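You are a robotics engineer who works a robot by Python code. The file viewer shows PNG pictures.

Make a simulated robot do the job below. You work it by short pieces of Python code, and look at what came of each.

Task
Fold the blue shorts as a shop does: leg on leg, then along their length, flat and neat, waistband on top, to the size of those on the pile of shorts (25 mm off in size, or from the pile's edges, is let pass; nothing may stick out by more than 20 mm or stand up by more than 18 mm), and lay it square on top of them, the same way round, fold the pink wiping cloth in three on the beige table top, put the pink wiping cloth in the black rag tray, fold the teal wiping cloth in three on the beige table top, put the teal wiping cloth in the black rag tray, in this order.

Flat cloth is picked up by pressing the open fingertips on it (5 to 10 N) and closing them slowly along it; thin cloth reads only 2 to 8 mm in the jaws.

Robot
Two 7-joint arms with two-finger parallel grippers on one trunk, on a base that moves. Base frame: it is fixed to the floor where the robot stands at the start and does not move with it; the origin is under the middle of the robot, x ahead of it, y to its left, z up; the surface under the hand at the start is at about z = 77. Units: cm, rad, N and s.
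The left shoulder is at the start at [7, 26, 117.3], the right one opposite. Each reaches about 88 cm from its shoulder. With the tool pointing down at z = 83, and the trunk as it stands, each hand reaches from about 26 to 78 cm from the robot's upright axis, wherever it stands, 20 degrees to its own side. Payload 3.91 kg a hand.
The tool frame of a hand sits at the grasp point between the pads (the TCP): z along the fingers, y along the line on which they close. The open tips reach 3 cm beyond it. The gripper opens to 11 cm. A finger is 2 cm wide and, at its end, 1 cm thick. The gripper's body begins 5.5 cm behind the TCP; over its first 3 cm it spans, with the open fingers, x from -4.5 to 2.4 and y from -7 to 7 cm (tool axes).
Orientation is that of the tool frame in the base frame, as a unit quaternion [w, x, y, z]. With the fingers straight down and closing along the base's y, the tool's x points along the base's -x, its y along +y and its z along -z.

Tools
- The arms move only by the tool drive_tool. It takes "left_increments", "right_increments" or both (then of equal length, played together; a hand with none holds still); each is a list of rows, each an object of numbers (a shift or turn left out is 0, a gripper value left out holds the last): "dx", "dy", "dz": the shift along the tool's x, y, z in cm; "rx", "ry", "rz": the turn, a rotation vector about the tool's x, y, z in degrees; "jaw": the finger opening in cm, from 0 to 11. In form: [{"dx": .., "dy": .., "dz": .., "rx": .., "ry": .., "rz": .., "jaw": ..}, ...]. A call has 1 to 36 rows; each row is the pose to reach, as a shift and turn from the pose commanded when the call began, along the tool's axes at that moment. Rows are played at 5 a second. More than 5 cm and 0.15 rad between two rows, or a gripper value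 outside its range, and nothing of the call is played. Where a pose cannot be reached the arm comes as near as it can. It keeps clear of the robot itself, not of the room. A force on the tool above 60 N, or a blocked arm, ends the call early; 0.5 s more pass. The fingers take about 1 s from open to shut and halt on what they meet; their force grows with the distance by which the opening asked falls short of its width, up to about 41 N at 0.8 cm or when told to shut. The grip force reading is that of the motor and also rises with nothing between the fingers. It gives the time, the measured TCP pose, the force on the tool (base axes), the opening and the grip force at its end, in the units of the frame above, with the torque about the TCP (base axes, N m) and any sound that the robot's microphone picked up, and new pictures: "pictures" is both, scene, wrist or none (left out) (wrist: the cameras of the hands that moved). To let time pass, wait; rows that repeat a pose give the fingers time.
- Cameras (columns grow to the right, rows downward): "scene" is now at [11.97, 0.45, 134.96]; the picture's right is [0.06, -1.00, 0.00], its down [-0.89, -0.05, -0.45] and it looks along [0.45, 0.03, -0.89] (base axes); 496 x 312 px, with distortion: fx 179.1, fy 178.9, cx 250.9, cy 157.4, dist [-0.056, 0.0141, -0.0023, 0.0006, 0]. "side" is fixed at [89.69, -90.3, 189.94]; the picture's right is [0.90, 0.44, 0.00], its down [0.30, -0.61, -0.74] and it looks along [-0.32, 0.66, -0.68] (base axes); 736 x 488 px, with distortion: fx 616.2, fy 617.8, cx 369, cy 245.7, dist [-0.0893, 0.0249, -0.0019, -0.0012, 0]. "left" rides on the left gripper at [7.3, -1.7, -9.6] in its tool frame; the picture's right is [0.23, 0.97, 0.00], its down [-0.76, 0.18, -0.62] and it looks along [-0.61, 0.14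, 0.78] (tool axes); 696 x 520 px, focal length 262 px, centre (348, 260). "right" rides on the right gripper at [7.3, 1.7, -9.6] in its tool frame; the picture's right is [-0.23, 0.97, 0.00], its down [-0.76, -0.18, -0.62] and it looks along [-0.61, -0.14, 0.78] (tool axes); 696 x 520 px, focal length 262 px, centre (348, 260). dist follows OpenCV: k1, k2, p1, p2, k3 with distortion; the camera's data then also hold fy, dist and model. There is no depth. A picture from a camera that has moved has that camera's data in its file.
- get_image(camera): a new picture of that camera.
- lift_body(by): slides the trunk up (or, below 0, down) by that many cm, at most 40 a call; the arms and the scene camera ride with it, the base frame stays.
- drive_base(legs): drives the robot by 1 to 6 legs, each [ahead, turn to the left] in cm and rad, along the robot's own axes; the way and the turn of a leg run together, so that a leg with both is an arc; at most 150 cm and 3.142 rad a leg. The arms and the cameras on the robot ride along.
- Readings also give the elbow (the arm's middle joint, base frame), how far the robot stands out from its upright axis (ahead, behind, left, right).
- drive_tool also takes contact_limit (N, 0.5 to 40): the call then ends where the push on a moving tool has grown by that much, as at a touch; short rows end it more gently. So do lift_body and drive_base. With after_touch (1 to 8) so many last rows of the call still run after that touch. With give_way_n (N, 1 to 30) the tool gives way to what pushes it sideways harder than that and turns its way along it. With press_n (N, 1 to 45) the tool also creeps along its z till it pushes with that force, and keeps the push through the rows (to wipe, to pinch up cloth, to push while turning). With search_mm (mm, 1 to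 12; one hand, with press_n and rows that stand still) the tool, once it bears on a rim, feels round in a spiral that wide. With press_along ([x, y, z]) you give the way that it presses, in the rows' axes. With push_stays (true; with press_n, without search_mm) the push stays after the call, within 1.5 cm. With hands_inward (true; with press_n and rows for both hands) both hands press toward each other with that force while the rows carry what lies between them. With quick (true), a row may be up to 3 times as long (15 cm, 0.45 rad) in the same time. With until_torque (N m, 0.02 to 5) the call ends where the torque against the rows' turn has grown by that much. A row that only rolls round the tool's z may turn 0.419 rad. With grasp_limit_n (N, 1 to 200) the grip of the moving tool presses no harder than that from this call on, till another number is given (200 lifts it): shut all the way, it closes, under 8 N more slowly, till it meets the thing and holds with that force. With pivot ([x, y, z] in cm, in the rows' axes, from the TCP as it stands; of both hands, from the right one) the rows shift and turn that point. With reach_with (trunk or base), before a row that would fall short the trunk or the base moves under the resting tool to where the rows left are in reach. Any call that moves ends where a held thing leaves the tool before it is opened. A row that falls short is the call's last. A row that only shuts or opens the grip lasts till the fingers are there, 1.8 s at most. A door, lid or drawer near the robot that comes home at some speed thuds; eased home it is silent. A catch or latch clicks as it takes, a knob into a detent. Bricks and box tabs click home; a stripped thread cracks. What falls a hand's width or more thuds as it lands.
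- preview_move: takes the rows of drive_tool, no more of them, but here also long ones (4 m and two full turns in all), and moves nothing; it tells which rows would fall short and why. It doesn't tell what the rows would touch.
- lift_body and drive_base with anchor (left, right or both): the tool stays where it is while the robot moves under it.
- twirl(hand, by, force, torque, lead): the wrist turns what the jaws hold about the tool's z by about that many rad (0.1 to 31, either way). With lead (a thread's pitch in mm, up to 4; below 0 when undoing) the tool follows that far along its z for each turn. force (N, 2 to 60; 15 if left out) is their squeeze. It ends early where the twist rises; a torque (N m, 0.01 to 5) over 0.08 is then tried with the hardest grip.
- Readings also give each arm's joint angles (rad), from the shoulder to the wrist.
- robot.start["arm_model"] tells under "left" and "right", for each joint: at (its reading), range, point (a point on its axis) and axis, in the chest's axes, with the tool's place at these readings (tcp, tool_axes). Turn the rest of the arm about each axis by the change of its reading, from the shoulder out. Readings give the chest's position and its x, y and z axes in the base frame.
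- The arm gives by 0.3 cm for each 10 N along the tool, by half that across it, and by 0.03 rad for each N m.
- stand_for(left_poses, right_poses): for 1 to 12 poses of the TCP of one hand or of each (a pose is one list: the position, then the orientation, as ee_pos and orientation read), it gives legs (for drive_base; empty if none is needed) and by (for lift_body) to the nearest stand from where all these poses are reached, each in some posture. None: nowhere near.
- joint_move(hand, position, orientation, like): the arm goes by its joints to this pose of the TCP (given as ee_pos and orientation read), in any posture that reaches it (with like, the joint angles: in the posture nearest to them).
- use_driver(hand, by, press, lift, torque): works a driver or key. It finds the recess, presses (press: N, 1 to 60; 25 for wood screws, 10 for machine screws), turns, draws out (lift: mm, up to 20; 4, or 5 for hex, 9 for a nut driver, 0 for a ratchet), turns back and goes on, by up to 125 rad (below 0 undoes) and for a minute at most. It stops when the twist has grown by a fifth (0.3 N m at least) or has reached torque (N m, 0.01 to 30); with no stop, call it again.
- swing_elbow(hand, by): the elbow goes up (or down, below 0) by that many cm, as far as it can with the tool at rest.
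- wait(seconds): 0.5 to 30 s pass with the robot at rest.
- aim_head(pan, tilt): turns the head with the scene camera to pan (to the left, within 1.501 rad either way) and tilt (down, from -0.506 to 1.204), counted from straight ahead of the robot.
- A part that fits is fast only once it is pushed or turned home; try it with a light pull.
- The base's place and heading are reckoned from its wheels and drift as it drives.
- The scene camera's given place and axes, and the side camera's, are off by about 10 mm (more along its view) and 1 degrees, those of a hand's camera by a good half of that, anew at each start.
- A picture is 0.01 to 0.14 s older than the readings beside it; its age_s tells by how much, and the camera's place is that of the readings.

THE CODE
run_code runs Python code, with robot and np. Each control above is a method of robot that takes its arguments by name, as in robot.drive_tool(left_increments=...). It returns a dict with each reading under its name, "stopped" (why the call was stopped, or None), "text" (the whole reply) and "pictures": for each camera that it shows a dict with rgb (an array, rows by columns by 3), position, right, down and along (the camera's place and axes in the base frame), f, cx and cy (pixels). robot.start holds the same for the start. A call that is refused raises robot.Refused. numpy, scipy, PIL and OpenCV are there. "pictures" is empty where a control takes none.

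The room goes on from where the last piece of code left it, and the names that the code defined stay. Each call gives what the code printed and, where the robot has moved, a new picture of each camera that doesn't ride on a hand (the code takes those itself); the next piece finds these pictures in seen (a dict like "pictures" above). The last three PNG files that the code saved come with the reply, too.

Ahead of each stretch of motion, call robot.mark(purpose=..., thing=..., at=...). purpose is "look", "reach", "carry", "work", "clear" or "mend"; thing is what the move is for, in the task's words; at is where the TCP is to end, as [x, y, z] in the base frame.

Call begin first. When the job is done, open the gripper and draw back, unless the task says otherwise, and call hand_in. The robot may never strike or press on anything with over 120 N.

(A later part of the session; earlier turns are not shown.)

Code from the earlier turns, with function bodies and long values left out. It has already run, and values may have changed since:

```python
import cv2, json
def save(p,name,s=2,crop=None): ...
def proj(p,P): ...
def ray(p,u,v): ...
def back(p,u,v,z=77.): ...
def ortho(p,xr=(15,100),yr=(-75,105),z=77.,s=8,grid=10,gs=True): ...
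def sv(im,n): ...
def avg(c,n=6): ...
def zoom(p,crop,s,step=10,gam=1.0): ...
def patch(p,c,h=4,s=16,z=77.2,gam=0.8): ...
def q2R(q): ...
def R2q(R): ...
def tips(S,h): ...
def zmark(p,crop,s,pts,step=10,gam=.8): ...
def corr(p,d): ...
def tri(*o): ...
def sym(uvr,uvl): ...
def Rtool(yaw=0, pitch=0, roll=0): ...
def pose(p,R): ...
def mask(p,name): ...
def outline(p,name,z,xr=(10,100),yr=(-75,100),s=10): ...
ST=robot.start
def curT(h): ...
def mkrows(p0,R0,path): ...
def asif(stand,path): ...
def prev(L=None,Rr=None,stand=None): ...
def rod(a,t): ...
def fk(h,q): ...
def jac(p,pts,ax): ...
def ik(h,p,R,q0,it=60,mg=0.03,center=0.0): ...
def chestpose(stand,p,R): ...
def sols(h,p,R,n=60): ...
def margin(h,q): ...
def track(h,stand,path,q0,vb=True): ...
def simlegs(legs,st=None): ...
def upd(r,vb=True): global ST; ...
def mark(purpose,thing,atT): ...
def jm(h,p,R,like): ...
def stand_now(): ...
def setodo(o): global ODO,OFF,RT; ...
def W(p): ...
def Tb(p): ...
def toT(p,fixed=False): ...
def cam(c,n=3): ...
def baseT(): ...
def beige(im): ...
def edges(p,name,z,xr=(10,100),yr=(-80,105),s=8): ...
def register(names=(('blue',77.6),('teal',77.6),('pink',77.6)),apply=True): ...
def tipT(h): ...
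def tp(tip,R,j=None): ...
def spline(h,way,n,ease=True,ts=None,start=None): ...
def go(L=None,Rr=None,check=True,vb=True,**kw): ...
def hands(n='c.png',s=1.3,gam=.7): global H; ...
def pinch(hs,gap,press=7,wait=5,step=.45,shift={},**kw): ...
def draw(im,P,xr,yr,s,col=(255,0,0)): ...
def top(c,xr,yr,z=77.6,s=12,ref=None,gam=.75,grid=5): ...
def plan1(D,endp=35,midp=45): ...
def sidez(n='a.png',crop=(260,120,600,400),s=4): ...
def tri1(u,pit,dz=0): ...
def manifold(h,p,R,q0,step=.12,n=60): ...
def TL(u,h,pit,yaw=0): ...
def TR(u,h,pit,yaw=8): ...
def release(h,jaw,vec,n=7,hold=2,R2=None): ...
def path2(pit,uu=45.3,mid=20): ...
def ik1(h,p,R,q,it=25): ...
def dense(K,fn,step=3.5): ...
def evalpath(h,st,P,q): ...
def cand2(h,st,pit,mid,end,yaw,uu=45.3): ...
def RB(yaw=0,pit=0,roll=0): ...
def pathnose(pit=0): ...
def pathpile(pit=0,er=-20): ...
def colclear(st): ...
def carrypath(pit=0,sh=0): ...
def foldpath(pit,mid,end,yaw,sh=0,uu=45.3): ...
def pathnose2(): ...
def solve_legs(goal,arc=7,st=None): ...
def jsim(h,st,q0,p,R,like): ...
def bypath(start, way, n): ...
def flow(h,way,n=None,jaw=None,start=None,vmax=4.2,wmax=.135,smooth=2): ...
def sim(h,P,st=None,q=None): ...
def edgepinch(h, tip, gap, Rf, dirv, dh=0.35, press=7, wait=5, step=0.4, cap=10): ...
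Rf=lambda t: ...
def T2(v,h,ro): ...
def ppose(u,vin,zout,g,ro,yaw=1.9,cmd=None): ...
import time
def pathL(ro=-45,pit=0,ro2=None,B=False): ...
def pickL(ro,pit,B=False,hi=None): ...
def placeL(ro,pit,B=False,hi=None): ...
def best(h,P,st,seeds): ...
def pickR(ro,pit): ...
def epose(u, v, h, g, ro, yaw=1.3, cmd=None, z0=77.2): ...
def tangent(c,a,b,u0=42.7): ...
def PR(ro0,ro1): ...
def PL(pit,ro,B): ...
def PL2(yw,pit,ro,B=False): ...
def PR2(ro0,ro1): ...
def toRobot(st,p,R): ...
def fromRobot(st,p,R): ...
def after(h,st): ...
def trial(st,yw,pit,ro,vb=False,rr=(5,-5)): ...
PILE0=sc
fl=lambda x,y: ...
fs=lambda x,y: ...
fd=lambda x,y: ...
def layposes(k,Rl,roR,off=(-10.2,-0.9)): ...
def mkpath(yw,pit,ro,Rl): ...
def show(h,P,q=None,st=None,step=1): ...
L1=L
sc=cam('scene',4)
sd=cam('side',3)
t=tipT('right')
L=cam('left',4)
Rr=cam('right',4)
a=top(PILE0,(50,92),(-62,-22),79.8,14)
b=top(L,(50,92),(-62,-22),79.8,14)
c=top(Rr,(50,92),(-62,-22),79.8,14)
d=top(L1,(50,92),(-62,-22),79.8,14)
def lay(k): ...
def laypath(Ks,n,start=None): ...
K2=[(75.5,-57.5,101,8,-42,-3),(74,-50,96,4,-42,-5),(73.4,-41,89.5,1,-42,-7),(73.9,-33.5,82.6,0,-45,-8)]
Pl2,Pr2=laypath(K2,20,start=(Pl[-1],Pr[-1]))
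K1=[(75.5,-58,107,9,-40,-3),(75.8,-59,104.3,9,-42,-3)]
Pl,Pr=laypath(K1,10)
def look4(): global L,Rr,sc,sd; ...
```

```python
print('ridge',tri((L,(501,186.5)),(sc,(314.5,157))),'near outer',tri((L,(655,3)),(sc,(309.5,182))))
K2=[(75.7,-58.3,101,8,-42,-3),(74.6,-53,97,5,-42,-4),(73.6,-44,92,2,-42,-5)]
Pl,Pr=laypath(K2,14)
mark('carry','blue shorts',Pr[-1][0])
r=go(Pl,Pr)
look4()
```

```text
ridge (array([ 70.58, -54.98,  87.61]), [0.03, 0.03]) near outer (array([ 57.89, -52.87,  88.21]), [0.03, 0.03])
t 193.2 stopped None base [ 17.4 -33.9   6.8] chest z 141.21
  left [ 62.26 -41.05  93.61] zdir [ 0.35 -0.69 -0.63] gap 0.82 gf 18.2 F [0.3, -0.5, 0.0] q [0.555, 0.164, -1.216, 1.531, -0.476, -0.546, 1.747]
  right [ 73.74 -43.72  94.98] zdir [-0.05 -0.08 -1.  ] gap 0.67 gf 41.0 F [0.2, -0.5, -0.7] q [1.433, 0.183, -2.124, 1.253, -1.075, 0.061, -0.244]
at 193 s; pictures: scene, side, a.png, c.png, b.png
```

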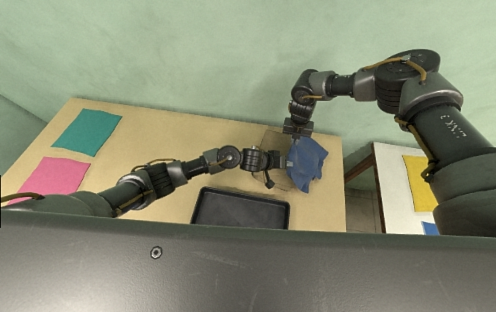

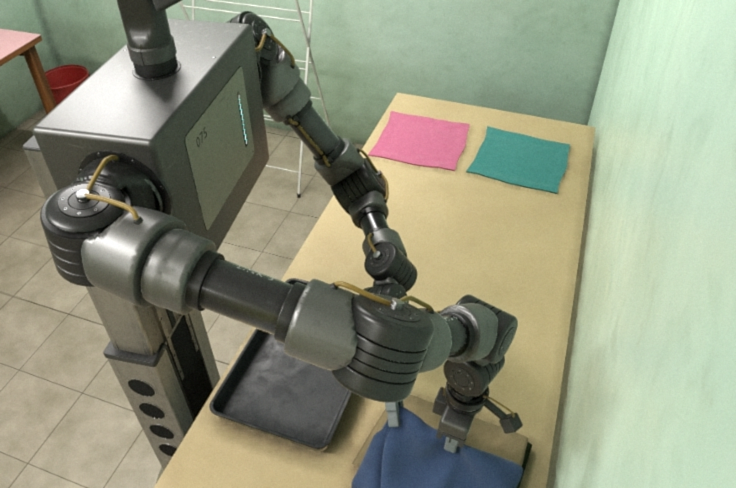

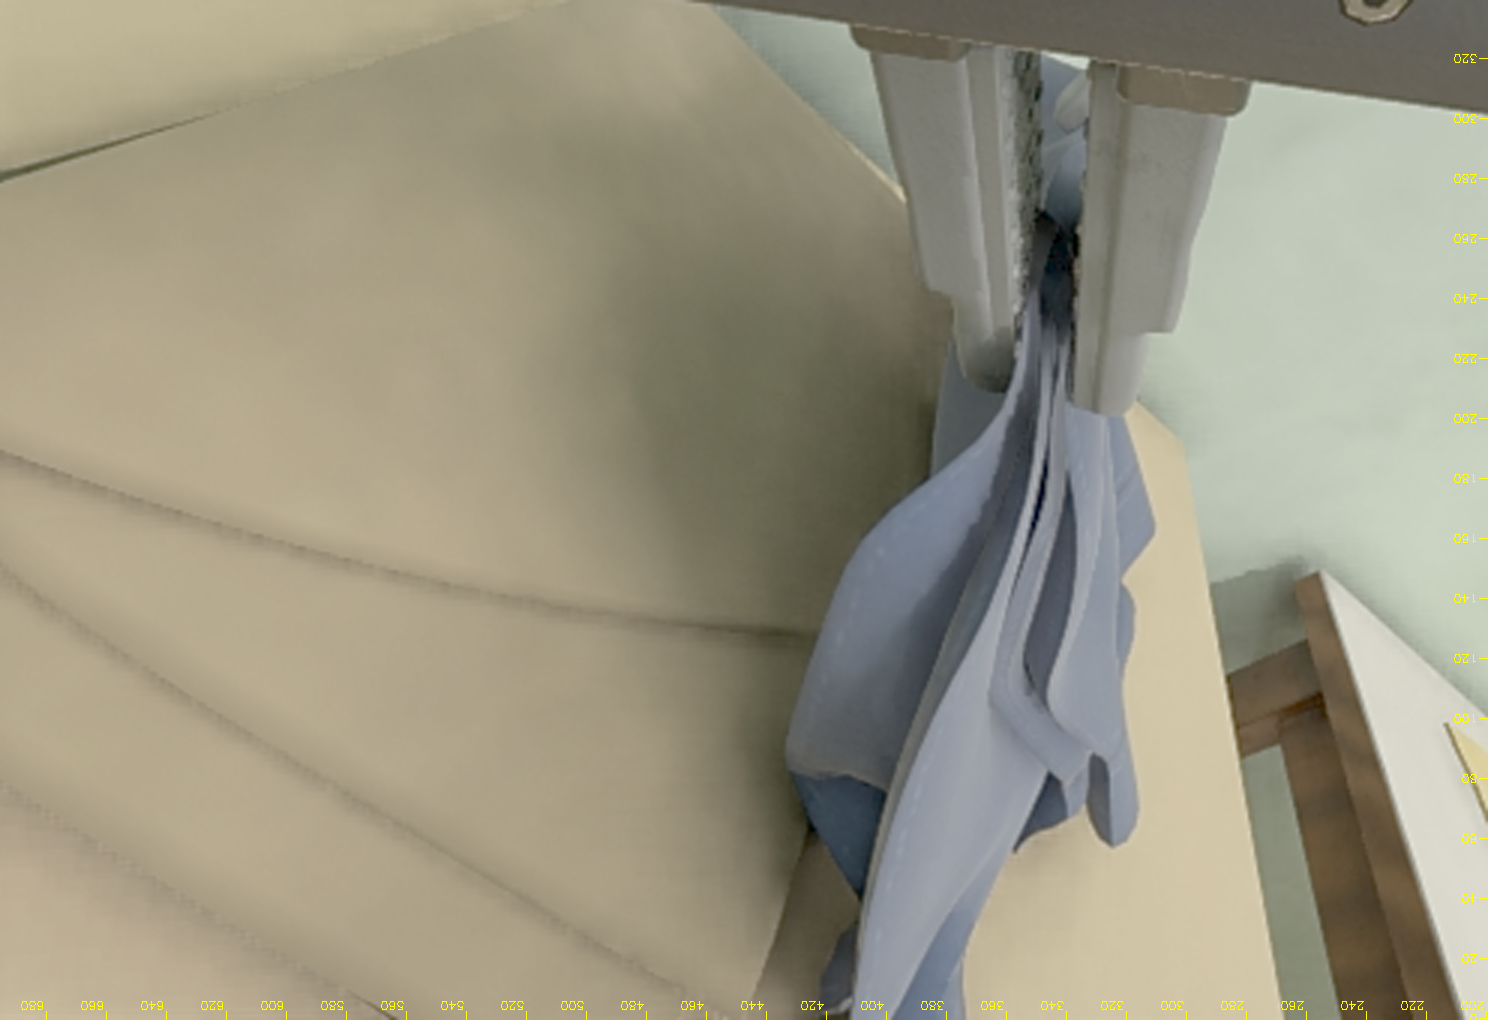

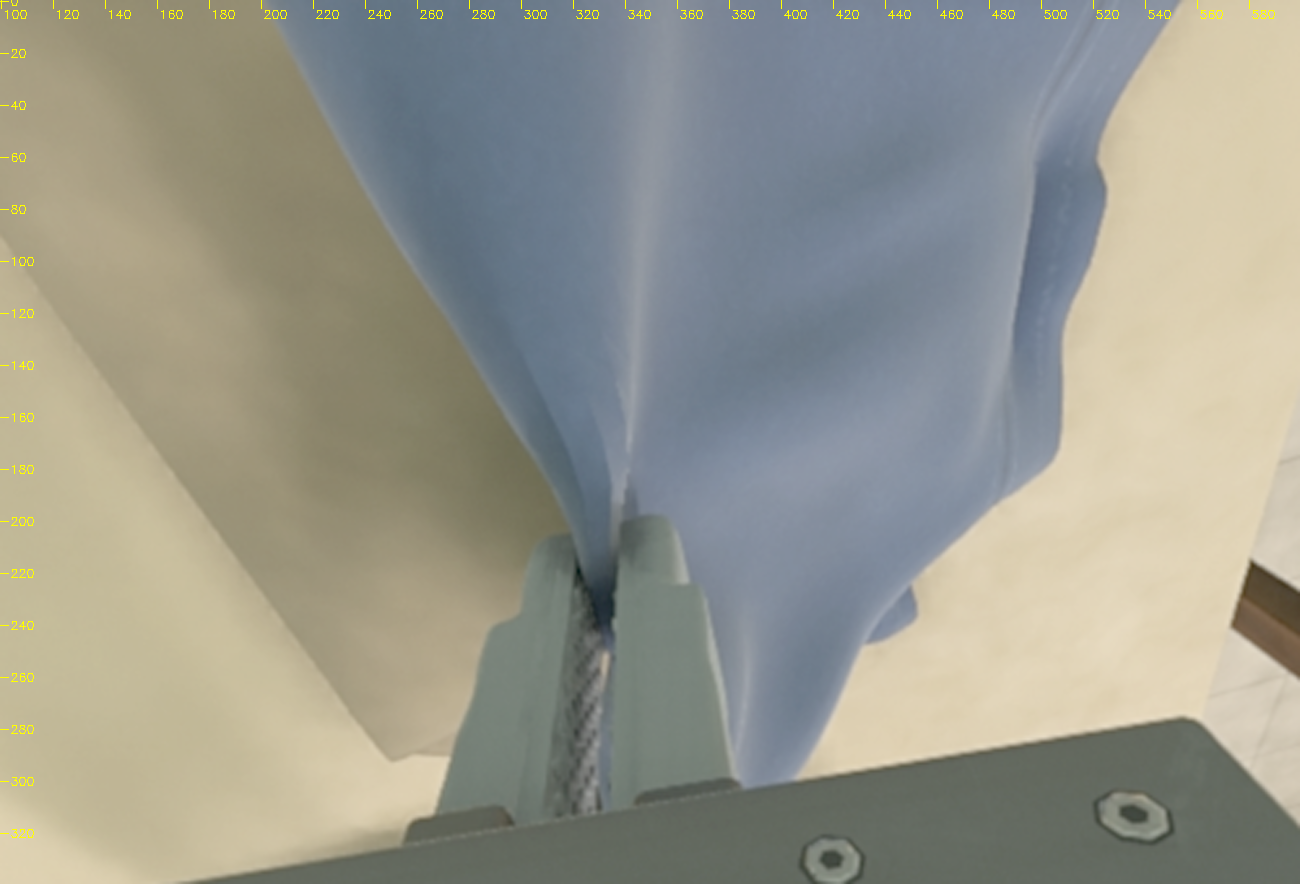

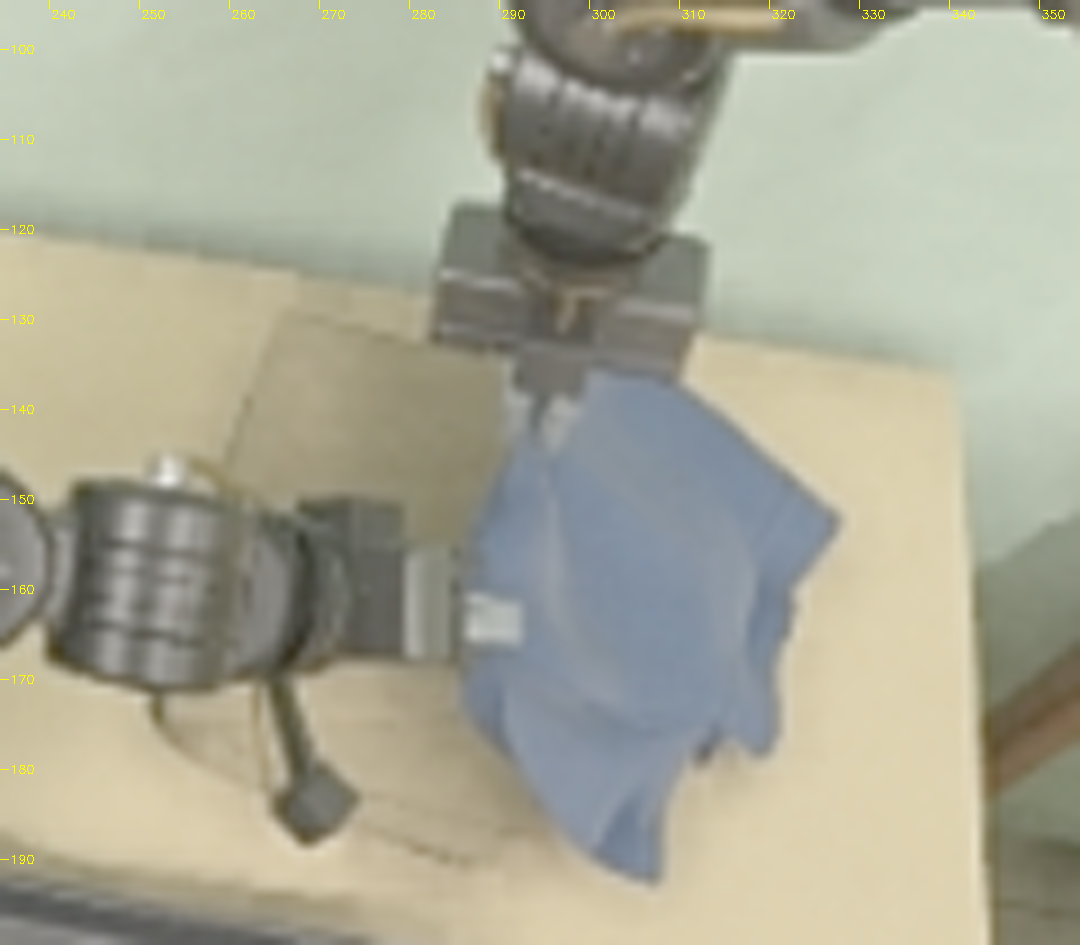

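```python
L=cam('left',8);sc=cam('scene',10);sd=cam('side',5)
sv(zoom(L,(300,0,480,220),5.5,20,.42)[::-1,::-1].copy(),'a.png')
sv(np.hstack([zoom(sc,(275,130,335,200),13,10,.45),top(sc,(50,91),(-72,-30),79.5,22)[:910].repeat(1,0) if False else cv2.resize(top(sc,(50,91),(-72,-30),79.0,20),(910,910))]),'b.png')
sv(zoom(sd,(335,385,545,488),6,20,.55),'c.png')
print(tri((L,(432.7,85)),(sc,(286.3,172))),L['position'])
for n,uv in dict(crease=(432.7,85),c2=(409,44),end=(421,10),bandnear=(325,58)).items():
    print(n,[back(L,*uv,z).round(1) for z in(77.4,80,83)])
```

```text
(array([ 59.84, -43.32,  86.17]), [1.61, 1.61]) [ 52.04 -36.3   97.74]
crease [array([ 62.6, -48.5,  77.4]), array([ 61.3, -46.9,  80. ]), array([ 59.7, -45.1,  83. ])]
c2 [array([ 60.8, -51.5,  77.4]), array([ 59.7, -49.6,  80. ]), array([ 58.4, -47.3,  83. ])]
end [array([ 58.7, -51. ,  77.4]), array([ 57.8, -49.1,  80. ]), array([ 56.9, -47. ,  83. ])]
bandnear [array([ 64.9, -62.1,  77.4]), array([ 63.3, -58.8,  80. ]), array([ 61.4, -55. ,  83. ])]
at 193 s; pictures: a.png, b.png, c.png
```

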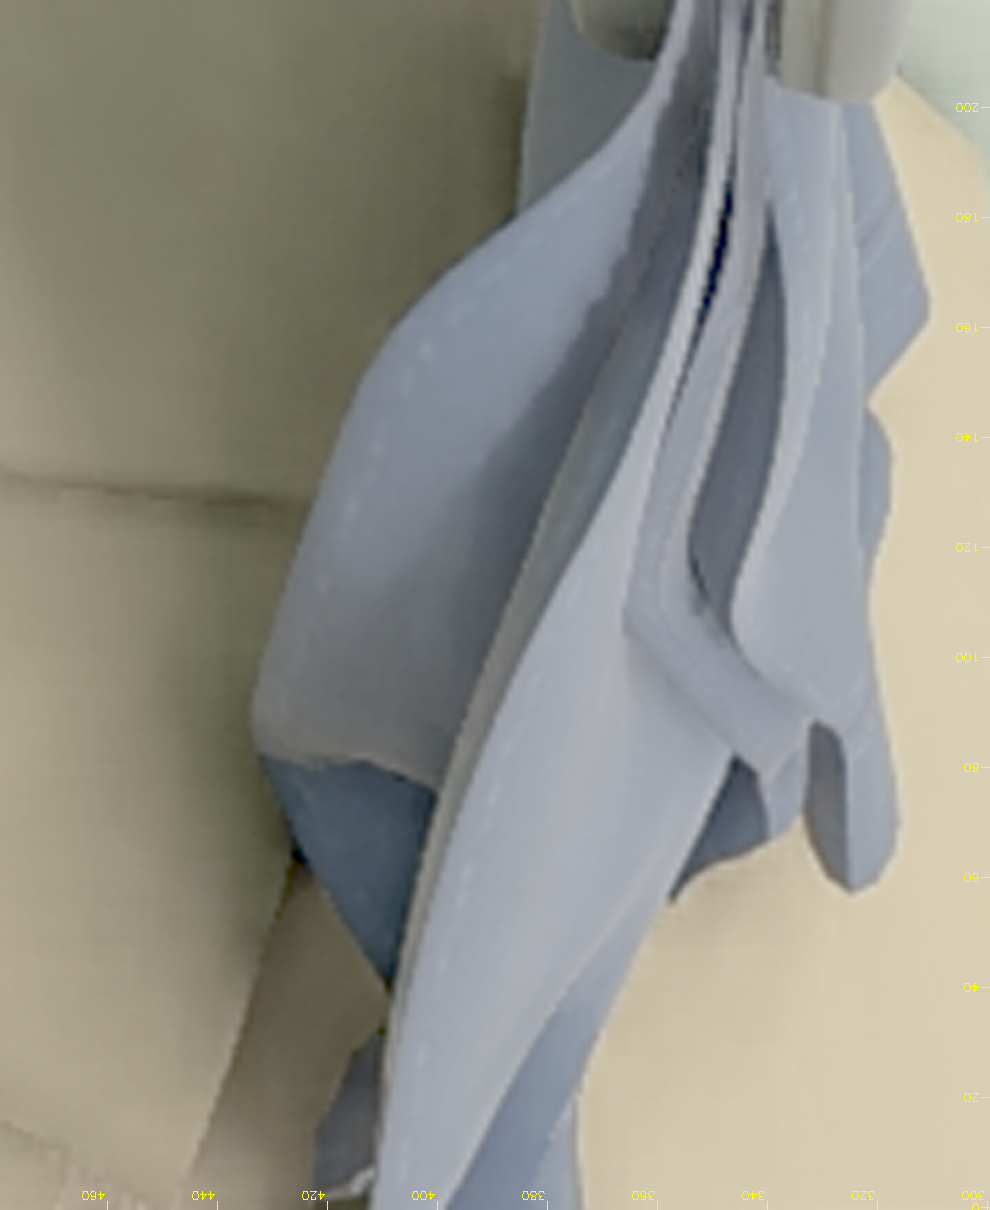

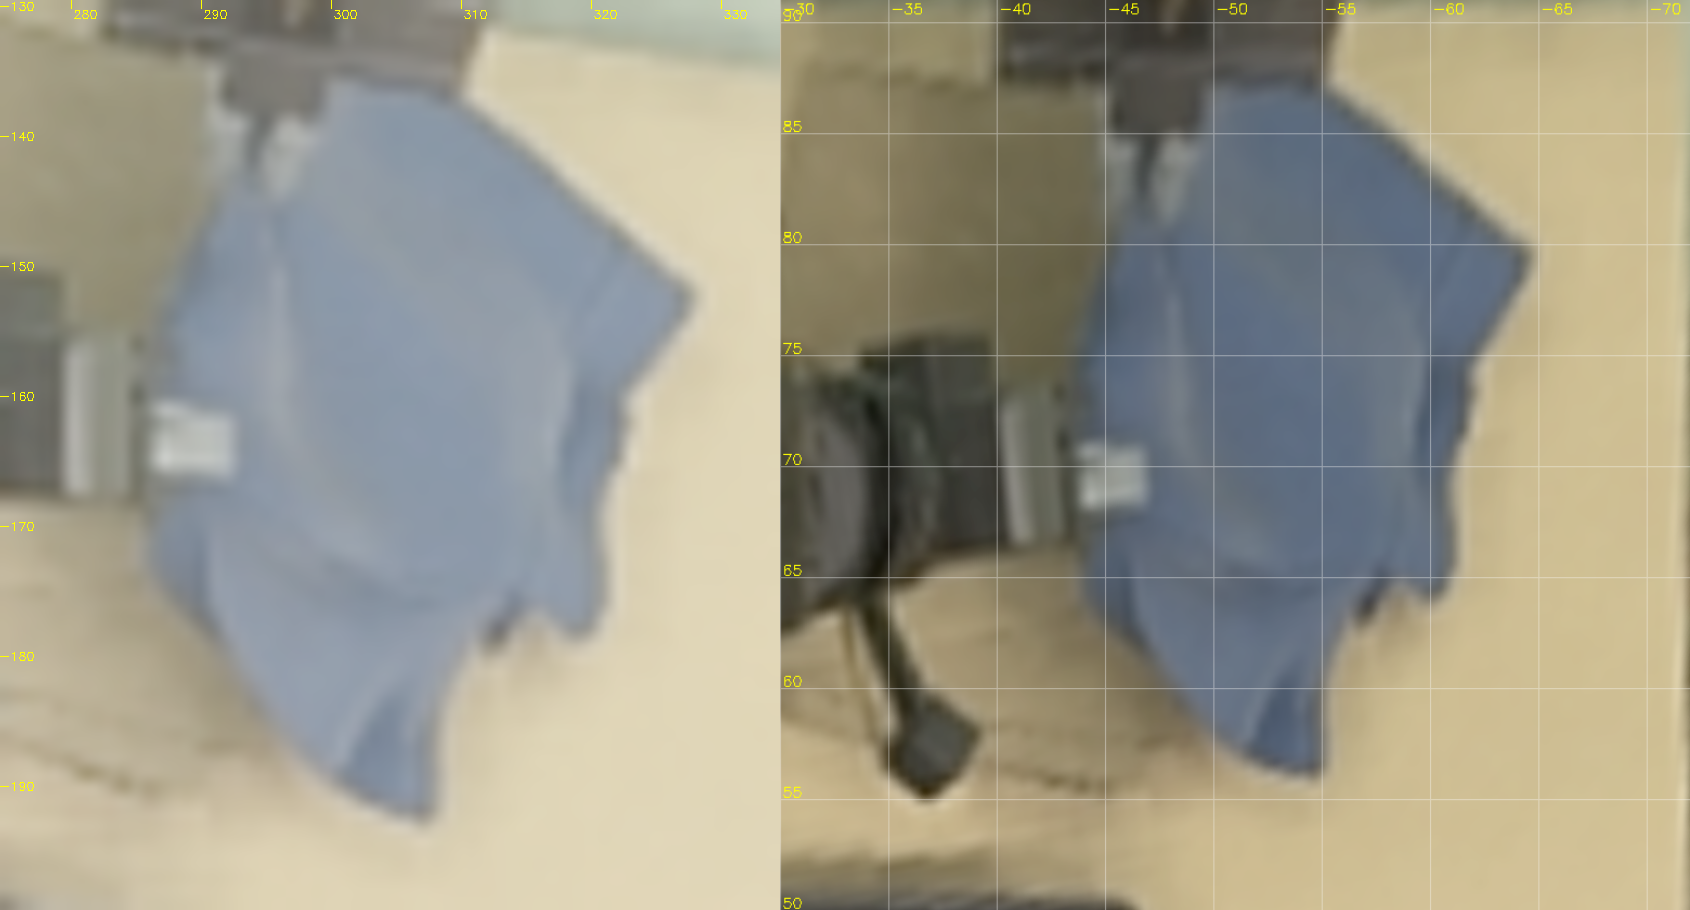

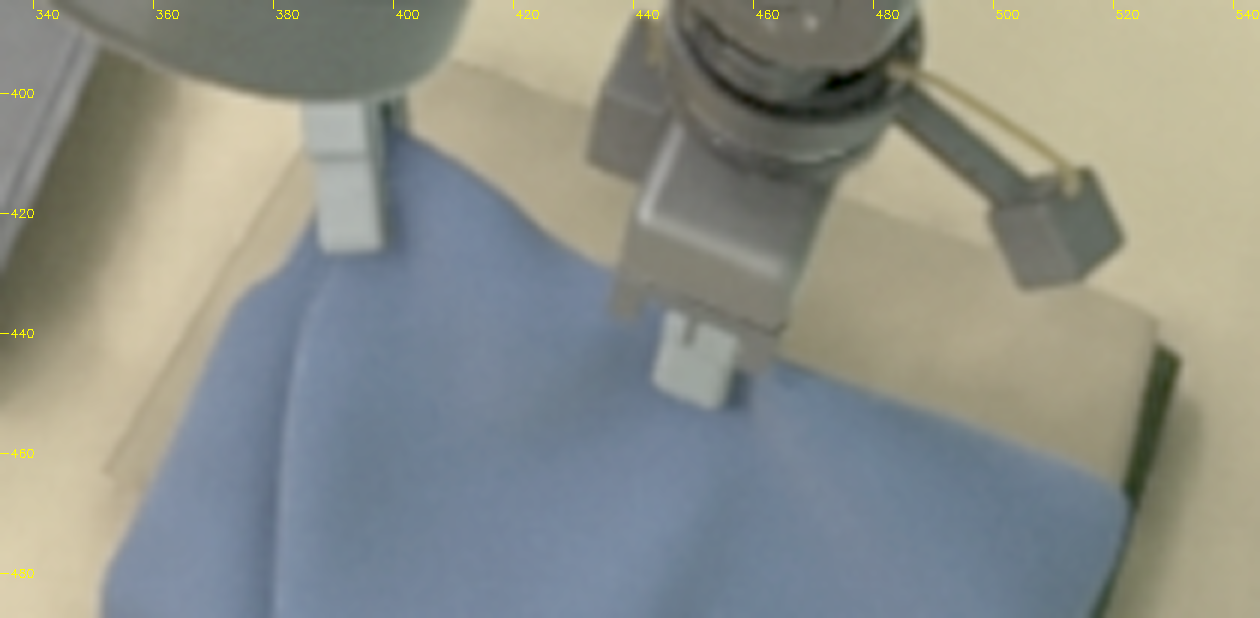

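```python
qR=np.array(ST['right_joint angles']);qL=np.array(ST['left_joint angles'])
K3=[(73.4,-38,86.8,1,-44,-9),(73.9,-33.0,82.0,0,-45,-14)]
s0=stand_now();print(s0)
for lf in(16,12,8,4):
    st=s0[:3]+(lf,);qs={}
    for h,q in(('left',qL),('right',qR)):
        for l_ in np.linspace(s0[3],lf,8): q,e,_=ik(h,*chestpose(s0[:3]+(l_,),*curT(h)),q)
        qs[h]=q
    Pl,Pr=laypath(K3,10)
    a=evalpath('left',st,Pl,qs['left']);b=evalpath('right',st,Pr,qs['right'])
    out=[]
    for pit,ro in((0,-10),(15,-20),(25,-25),(15,-5)):
        Pf=spline('right',[tp((80,-35,87),RB(-5,pit/2,ro/2)),tp((85,-34,80.5),RB(-5,pit,ro)),tp((85.5,-31,81),RB(-5,pit,ro))],14,start=Pr[-1])
        c=None if b is None else evalpath('right',st,Pf,b[3][-1]);out.append(None if c is None else float(c[0]))
    print(lf,'L',None if a is None else a[0],'R',None if b is None else b[0],out)
```

```text
(np.float64(17.35942487313667), np.float64(-33.86591774802778), np.float64(6.810453616609517), 23.940000000000012)
16 L 0.6 R 0.04 [None, None, None, None]
12 L 0.59 R 0.12 [None, None, 0.03, None]
8 L 0.49 R 0.16 [None, None, 0.03, 0.1]
4 L 0.34 R 0.14 [None, None, 0.03, 0.15]
at 193 s; pictures: none, as the robot has not moved
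```

```python
mark('carry','blue shorts',curT('right')[0])
r=upd(robot.lift_body(by=-15,anchor='both'))
K3=[(73.4,-38.3,87,1,-44,-9),(73.9,-33.5,82.4,0,-45,-13)]
Pl,Pr=laypath(K3,10)
sim('left',Pl);sim('right',Pr)
mark('carry','blue shorts',Pr[-1][0])
r=go(Pl,Pr)
def look5(xr=(50,92),yr=(-66,-22),z=81):
    global L,sc,Rr,sd
    L=cam('left',3);sc=cam('scene',6);Rr=cam('right',3);sd=cam('side',3)
    sv(np.hstack([zoom(L,(200,0,560,340),2.4,20,.5)[::-1,::-1],zoom(Rr,(200,0,600,340),2.4,20,.55)]),'a.png')
    sv(top(sc,xr,yr,z,22,gam=.6),'b.png');sv(zoom(sd,(335,360,555,488),6,20,.55),'c.png')
look5()
```

```text
t 196.3 stopped None base [ 17.4 -33.9   6.8] chest z 126.22
  left [ 62.34 -41.11  93.66] zdir [ 0.35 -0.69 -0.63] gap 0.82 gf 18.5 F [0.1, -0.5, -0.2] q [0.761, 0.14, -1.079, 1.864, -0.963, -0.75, 2.295]
  right [ 73.73 -43.75  95.  ] zdir [-0.05 -0.08 -1.  ] gap 0.67 gf 40.5 F [0.4, -0.5, -0.8] q [1.709, 0.267, -2.011, 1.525, -1.265, 0.183, -0.117]
left rows 10 margin 0.53 jump 0.06 end [ 0.53  0.42 -1.04  1.8  -0.64 -0.48  1.86]
right rows 10 margin 0.2 jump 0.09 end [ 1.49 -0.21 -2.18  0.92 -1.26  0.24 -0.19]
t 199.0 stopped None base [ 17.4 -33.9   6.8] chest z 126.25
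  left [ 62.54 -30.41  83.6 ] zdir [ 0.37 -0.71 -0.6 ] gap 0.84 gf 18.3 F [-0.2, -0.6, 1.2] q [0.529, 0.412, -1.03, 1.792, -0.66, -0.485, 1.855]
  right [ 73.97 -32.81  85.35] zdir [-0.01 -0.22 -0.98] gap 0.67 gf 40.8 F [0.1, -2.1, 0.8] q [1.515, -0.195, -2.217, 0.976, -1.225, 0.258, -0.148]
at 199 s; pictures: scene, side, a.png, b.png, c.png
```

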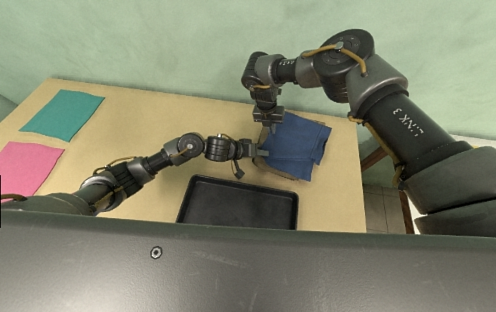

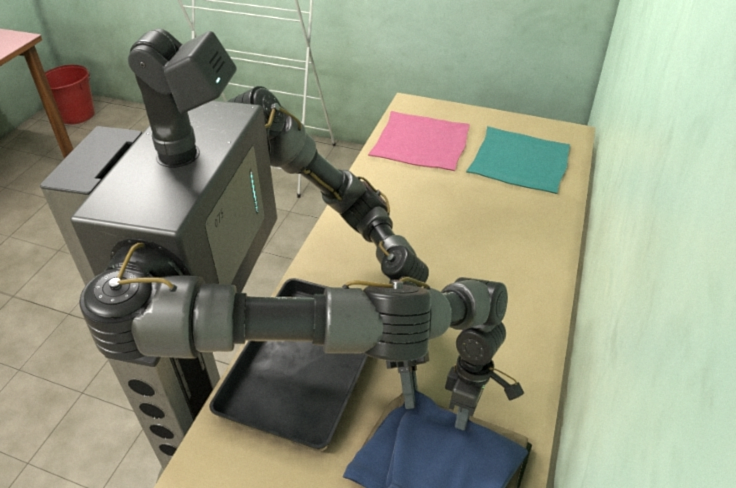

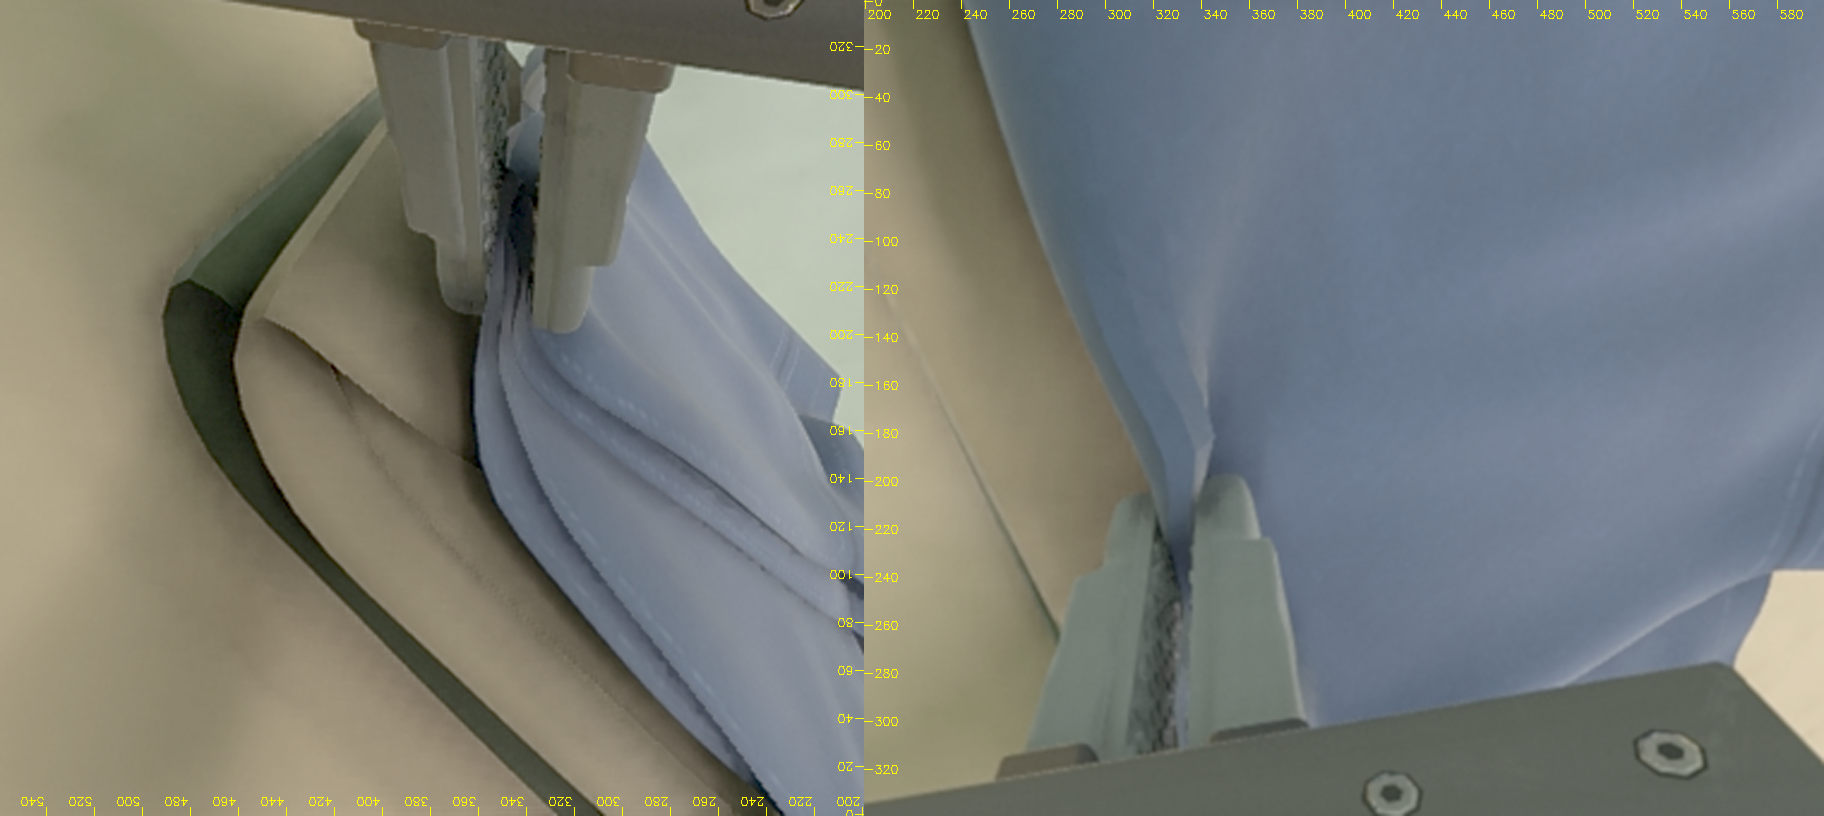

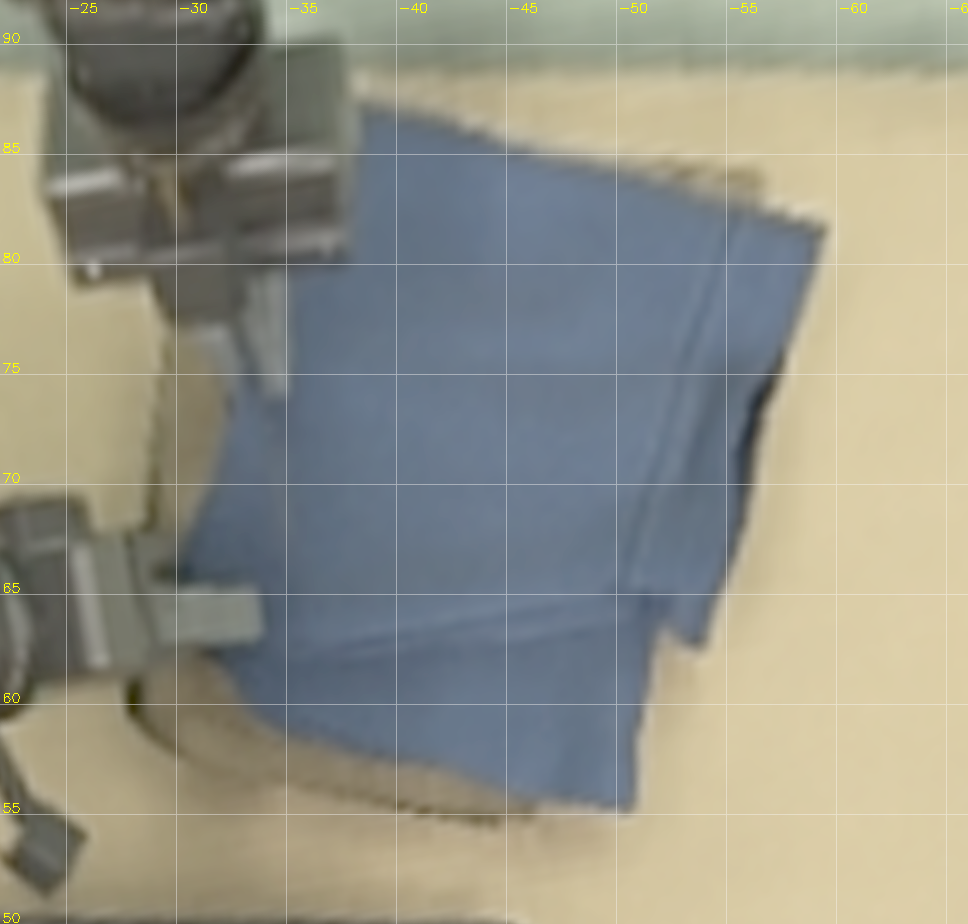

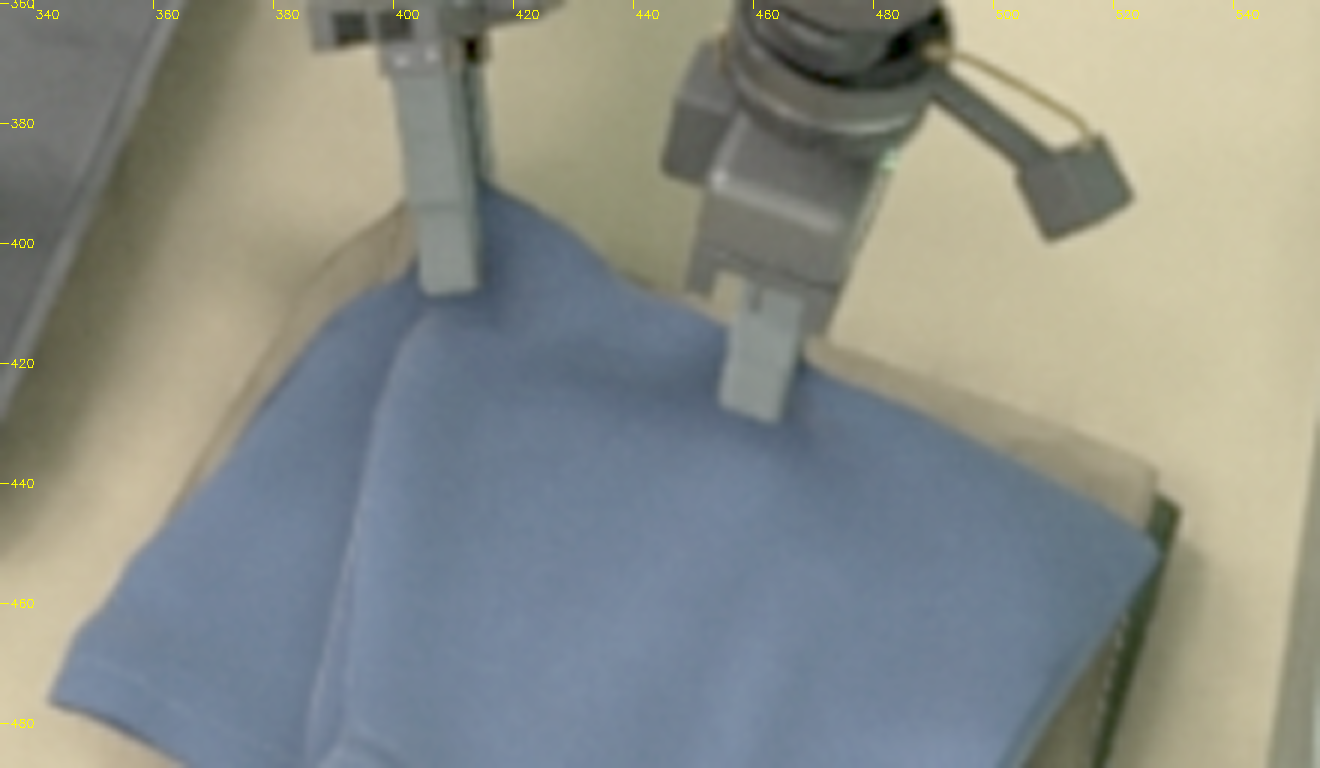

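```python
print([back(sd,527.5,450,z).round(1) for z in(80.3,81,82)],[back(sd,495,433,z).round(1) for z in(81,82)])
qR=np.array(ST['right_joint angles'])
for pit in(5,12,20,28):
    out=[]
    for ro in(-5,-12,-20,-28):
        Pf=spline('right',[tp((79,-34,87),RB(-8,pit/2,ro/2)),tp((84,-35.5,81),RB(-10,pit,ro)),tp((84.5,-32.3,81.5),RB(-3,pit,ro))],14)
        c=evalpath('right',stand_now(),Pf,qR);out.append((None if c is None else float(c[0]),'short' not in prev(Rr=Pf)['text']))
    print(pit,out)
```

```text
[array([ 88. , -33.6,  80.3]), array([ 88., -34.,  81.]), array([ 87.9, -34.6,  82. ])] [array([ 81.2, -32.3,  81. ]), array([ 81.2, -32.9,  82. ])]
5 [(None, False), (None, False), (None, False), (None, False)]
12 [(0.16, True), (None, False), (None, False), (None, False)]
20 [(0.23, True), (0.1, True), (None, False), (None, False)]
28 [(0.23, True), (0.14, True), (0.03, True), (0.03, True)]
at 199 s; pictures: scene, side
```

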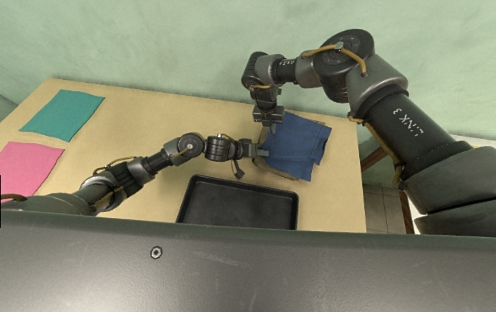

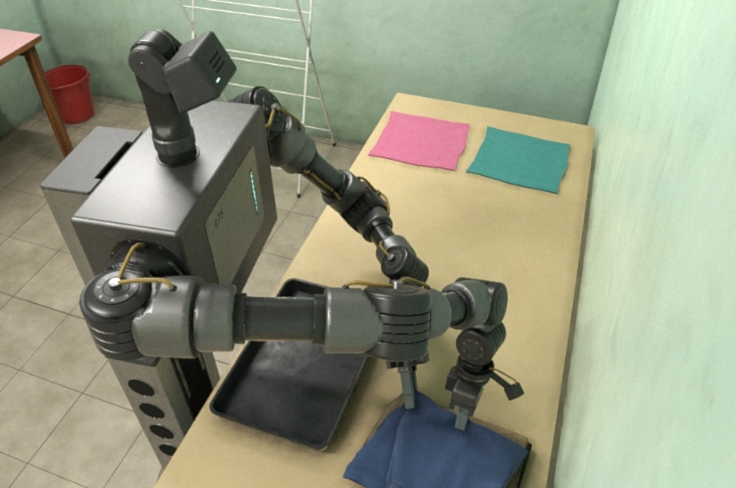

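```python
p,R=curT('right')
P=[(p+[0,0,.15],R,1.8),(p+[0,0,.5],R,3.2)]
e=tp((83.3,-34.2,85),RB(-11,22,-15),4.2)
P+=spline('right',[(p+[1.2,-.2,3.6],R,4.2),e],9,start=P[-1])
sim('right',P)
mark('reach','blue shorts',e[0])
r=go(Rr=P)
look5();sv(zoom(Rr,(150,60,600,340),3.4,20,.55),'c.png')
```

```text
right rows 11 margin 0.11 jump 0.06 end [ 1.52 -0.3  -2.36  0.8  -1.18  0.07 -0.11]
t 201.7 stopped None base [ 17.4 -33.9   6.8] chest z 126.21
  left [ 62.54 -30.4   83.61] zdir [ 0.37 -0.71 -0.6 ] gap 0.84 gf 18.6 F [-0.2, -0.7, 1.0] q [0.529, 0.412, -1.028, 1.796, -0.661, -0.487, 1.857]
  right [ 82.33 -33.25  87.65] zdir [ 0.32 -0.31 -0.89] gap 4.18 gf 0.1 F [-0.3, -0.1, 0.2] q [1.506, -0.274, -2.288, 0.792, -1.223, 0.012, -0.143]
at 202 s; pictures: scene, side, a.png, b.png, c.png
```

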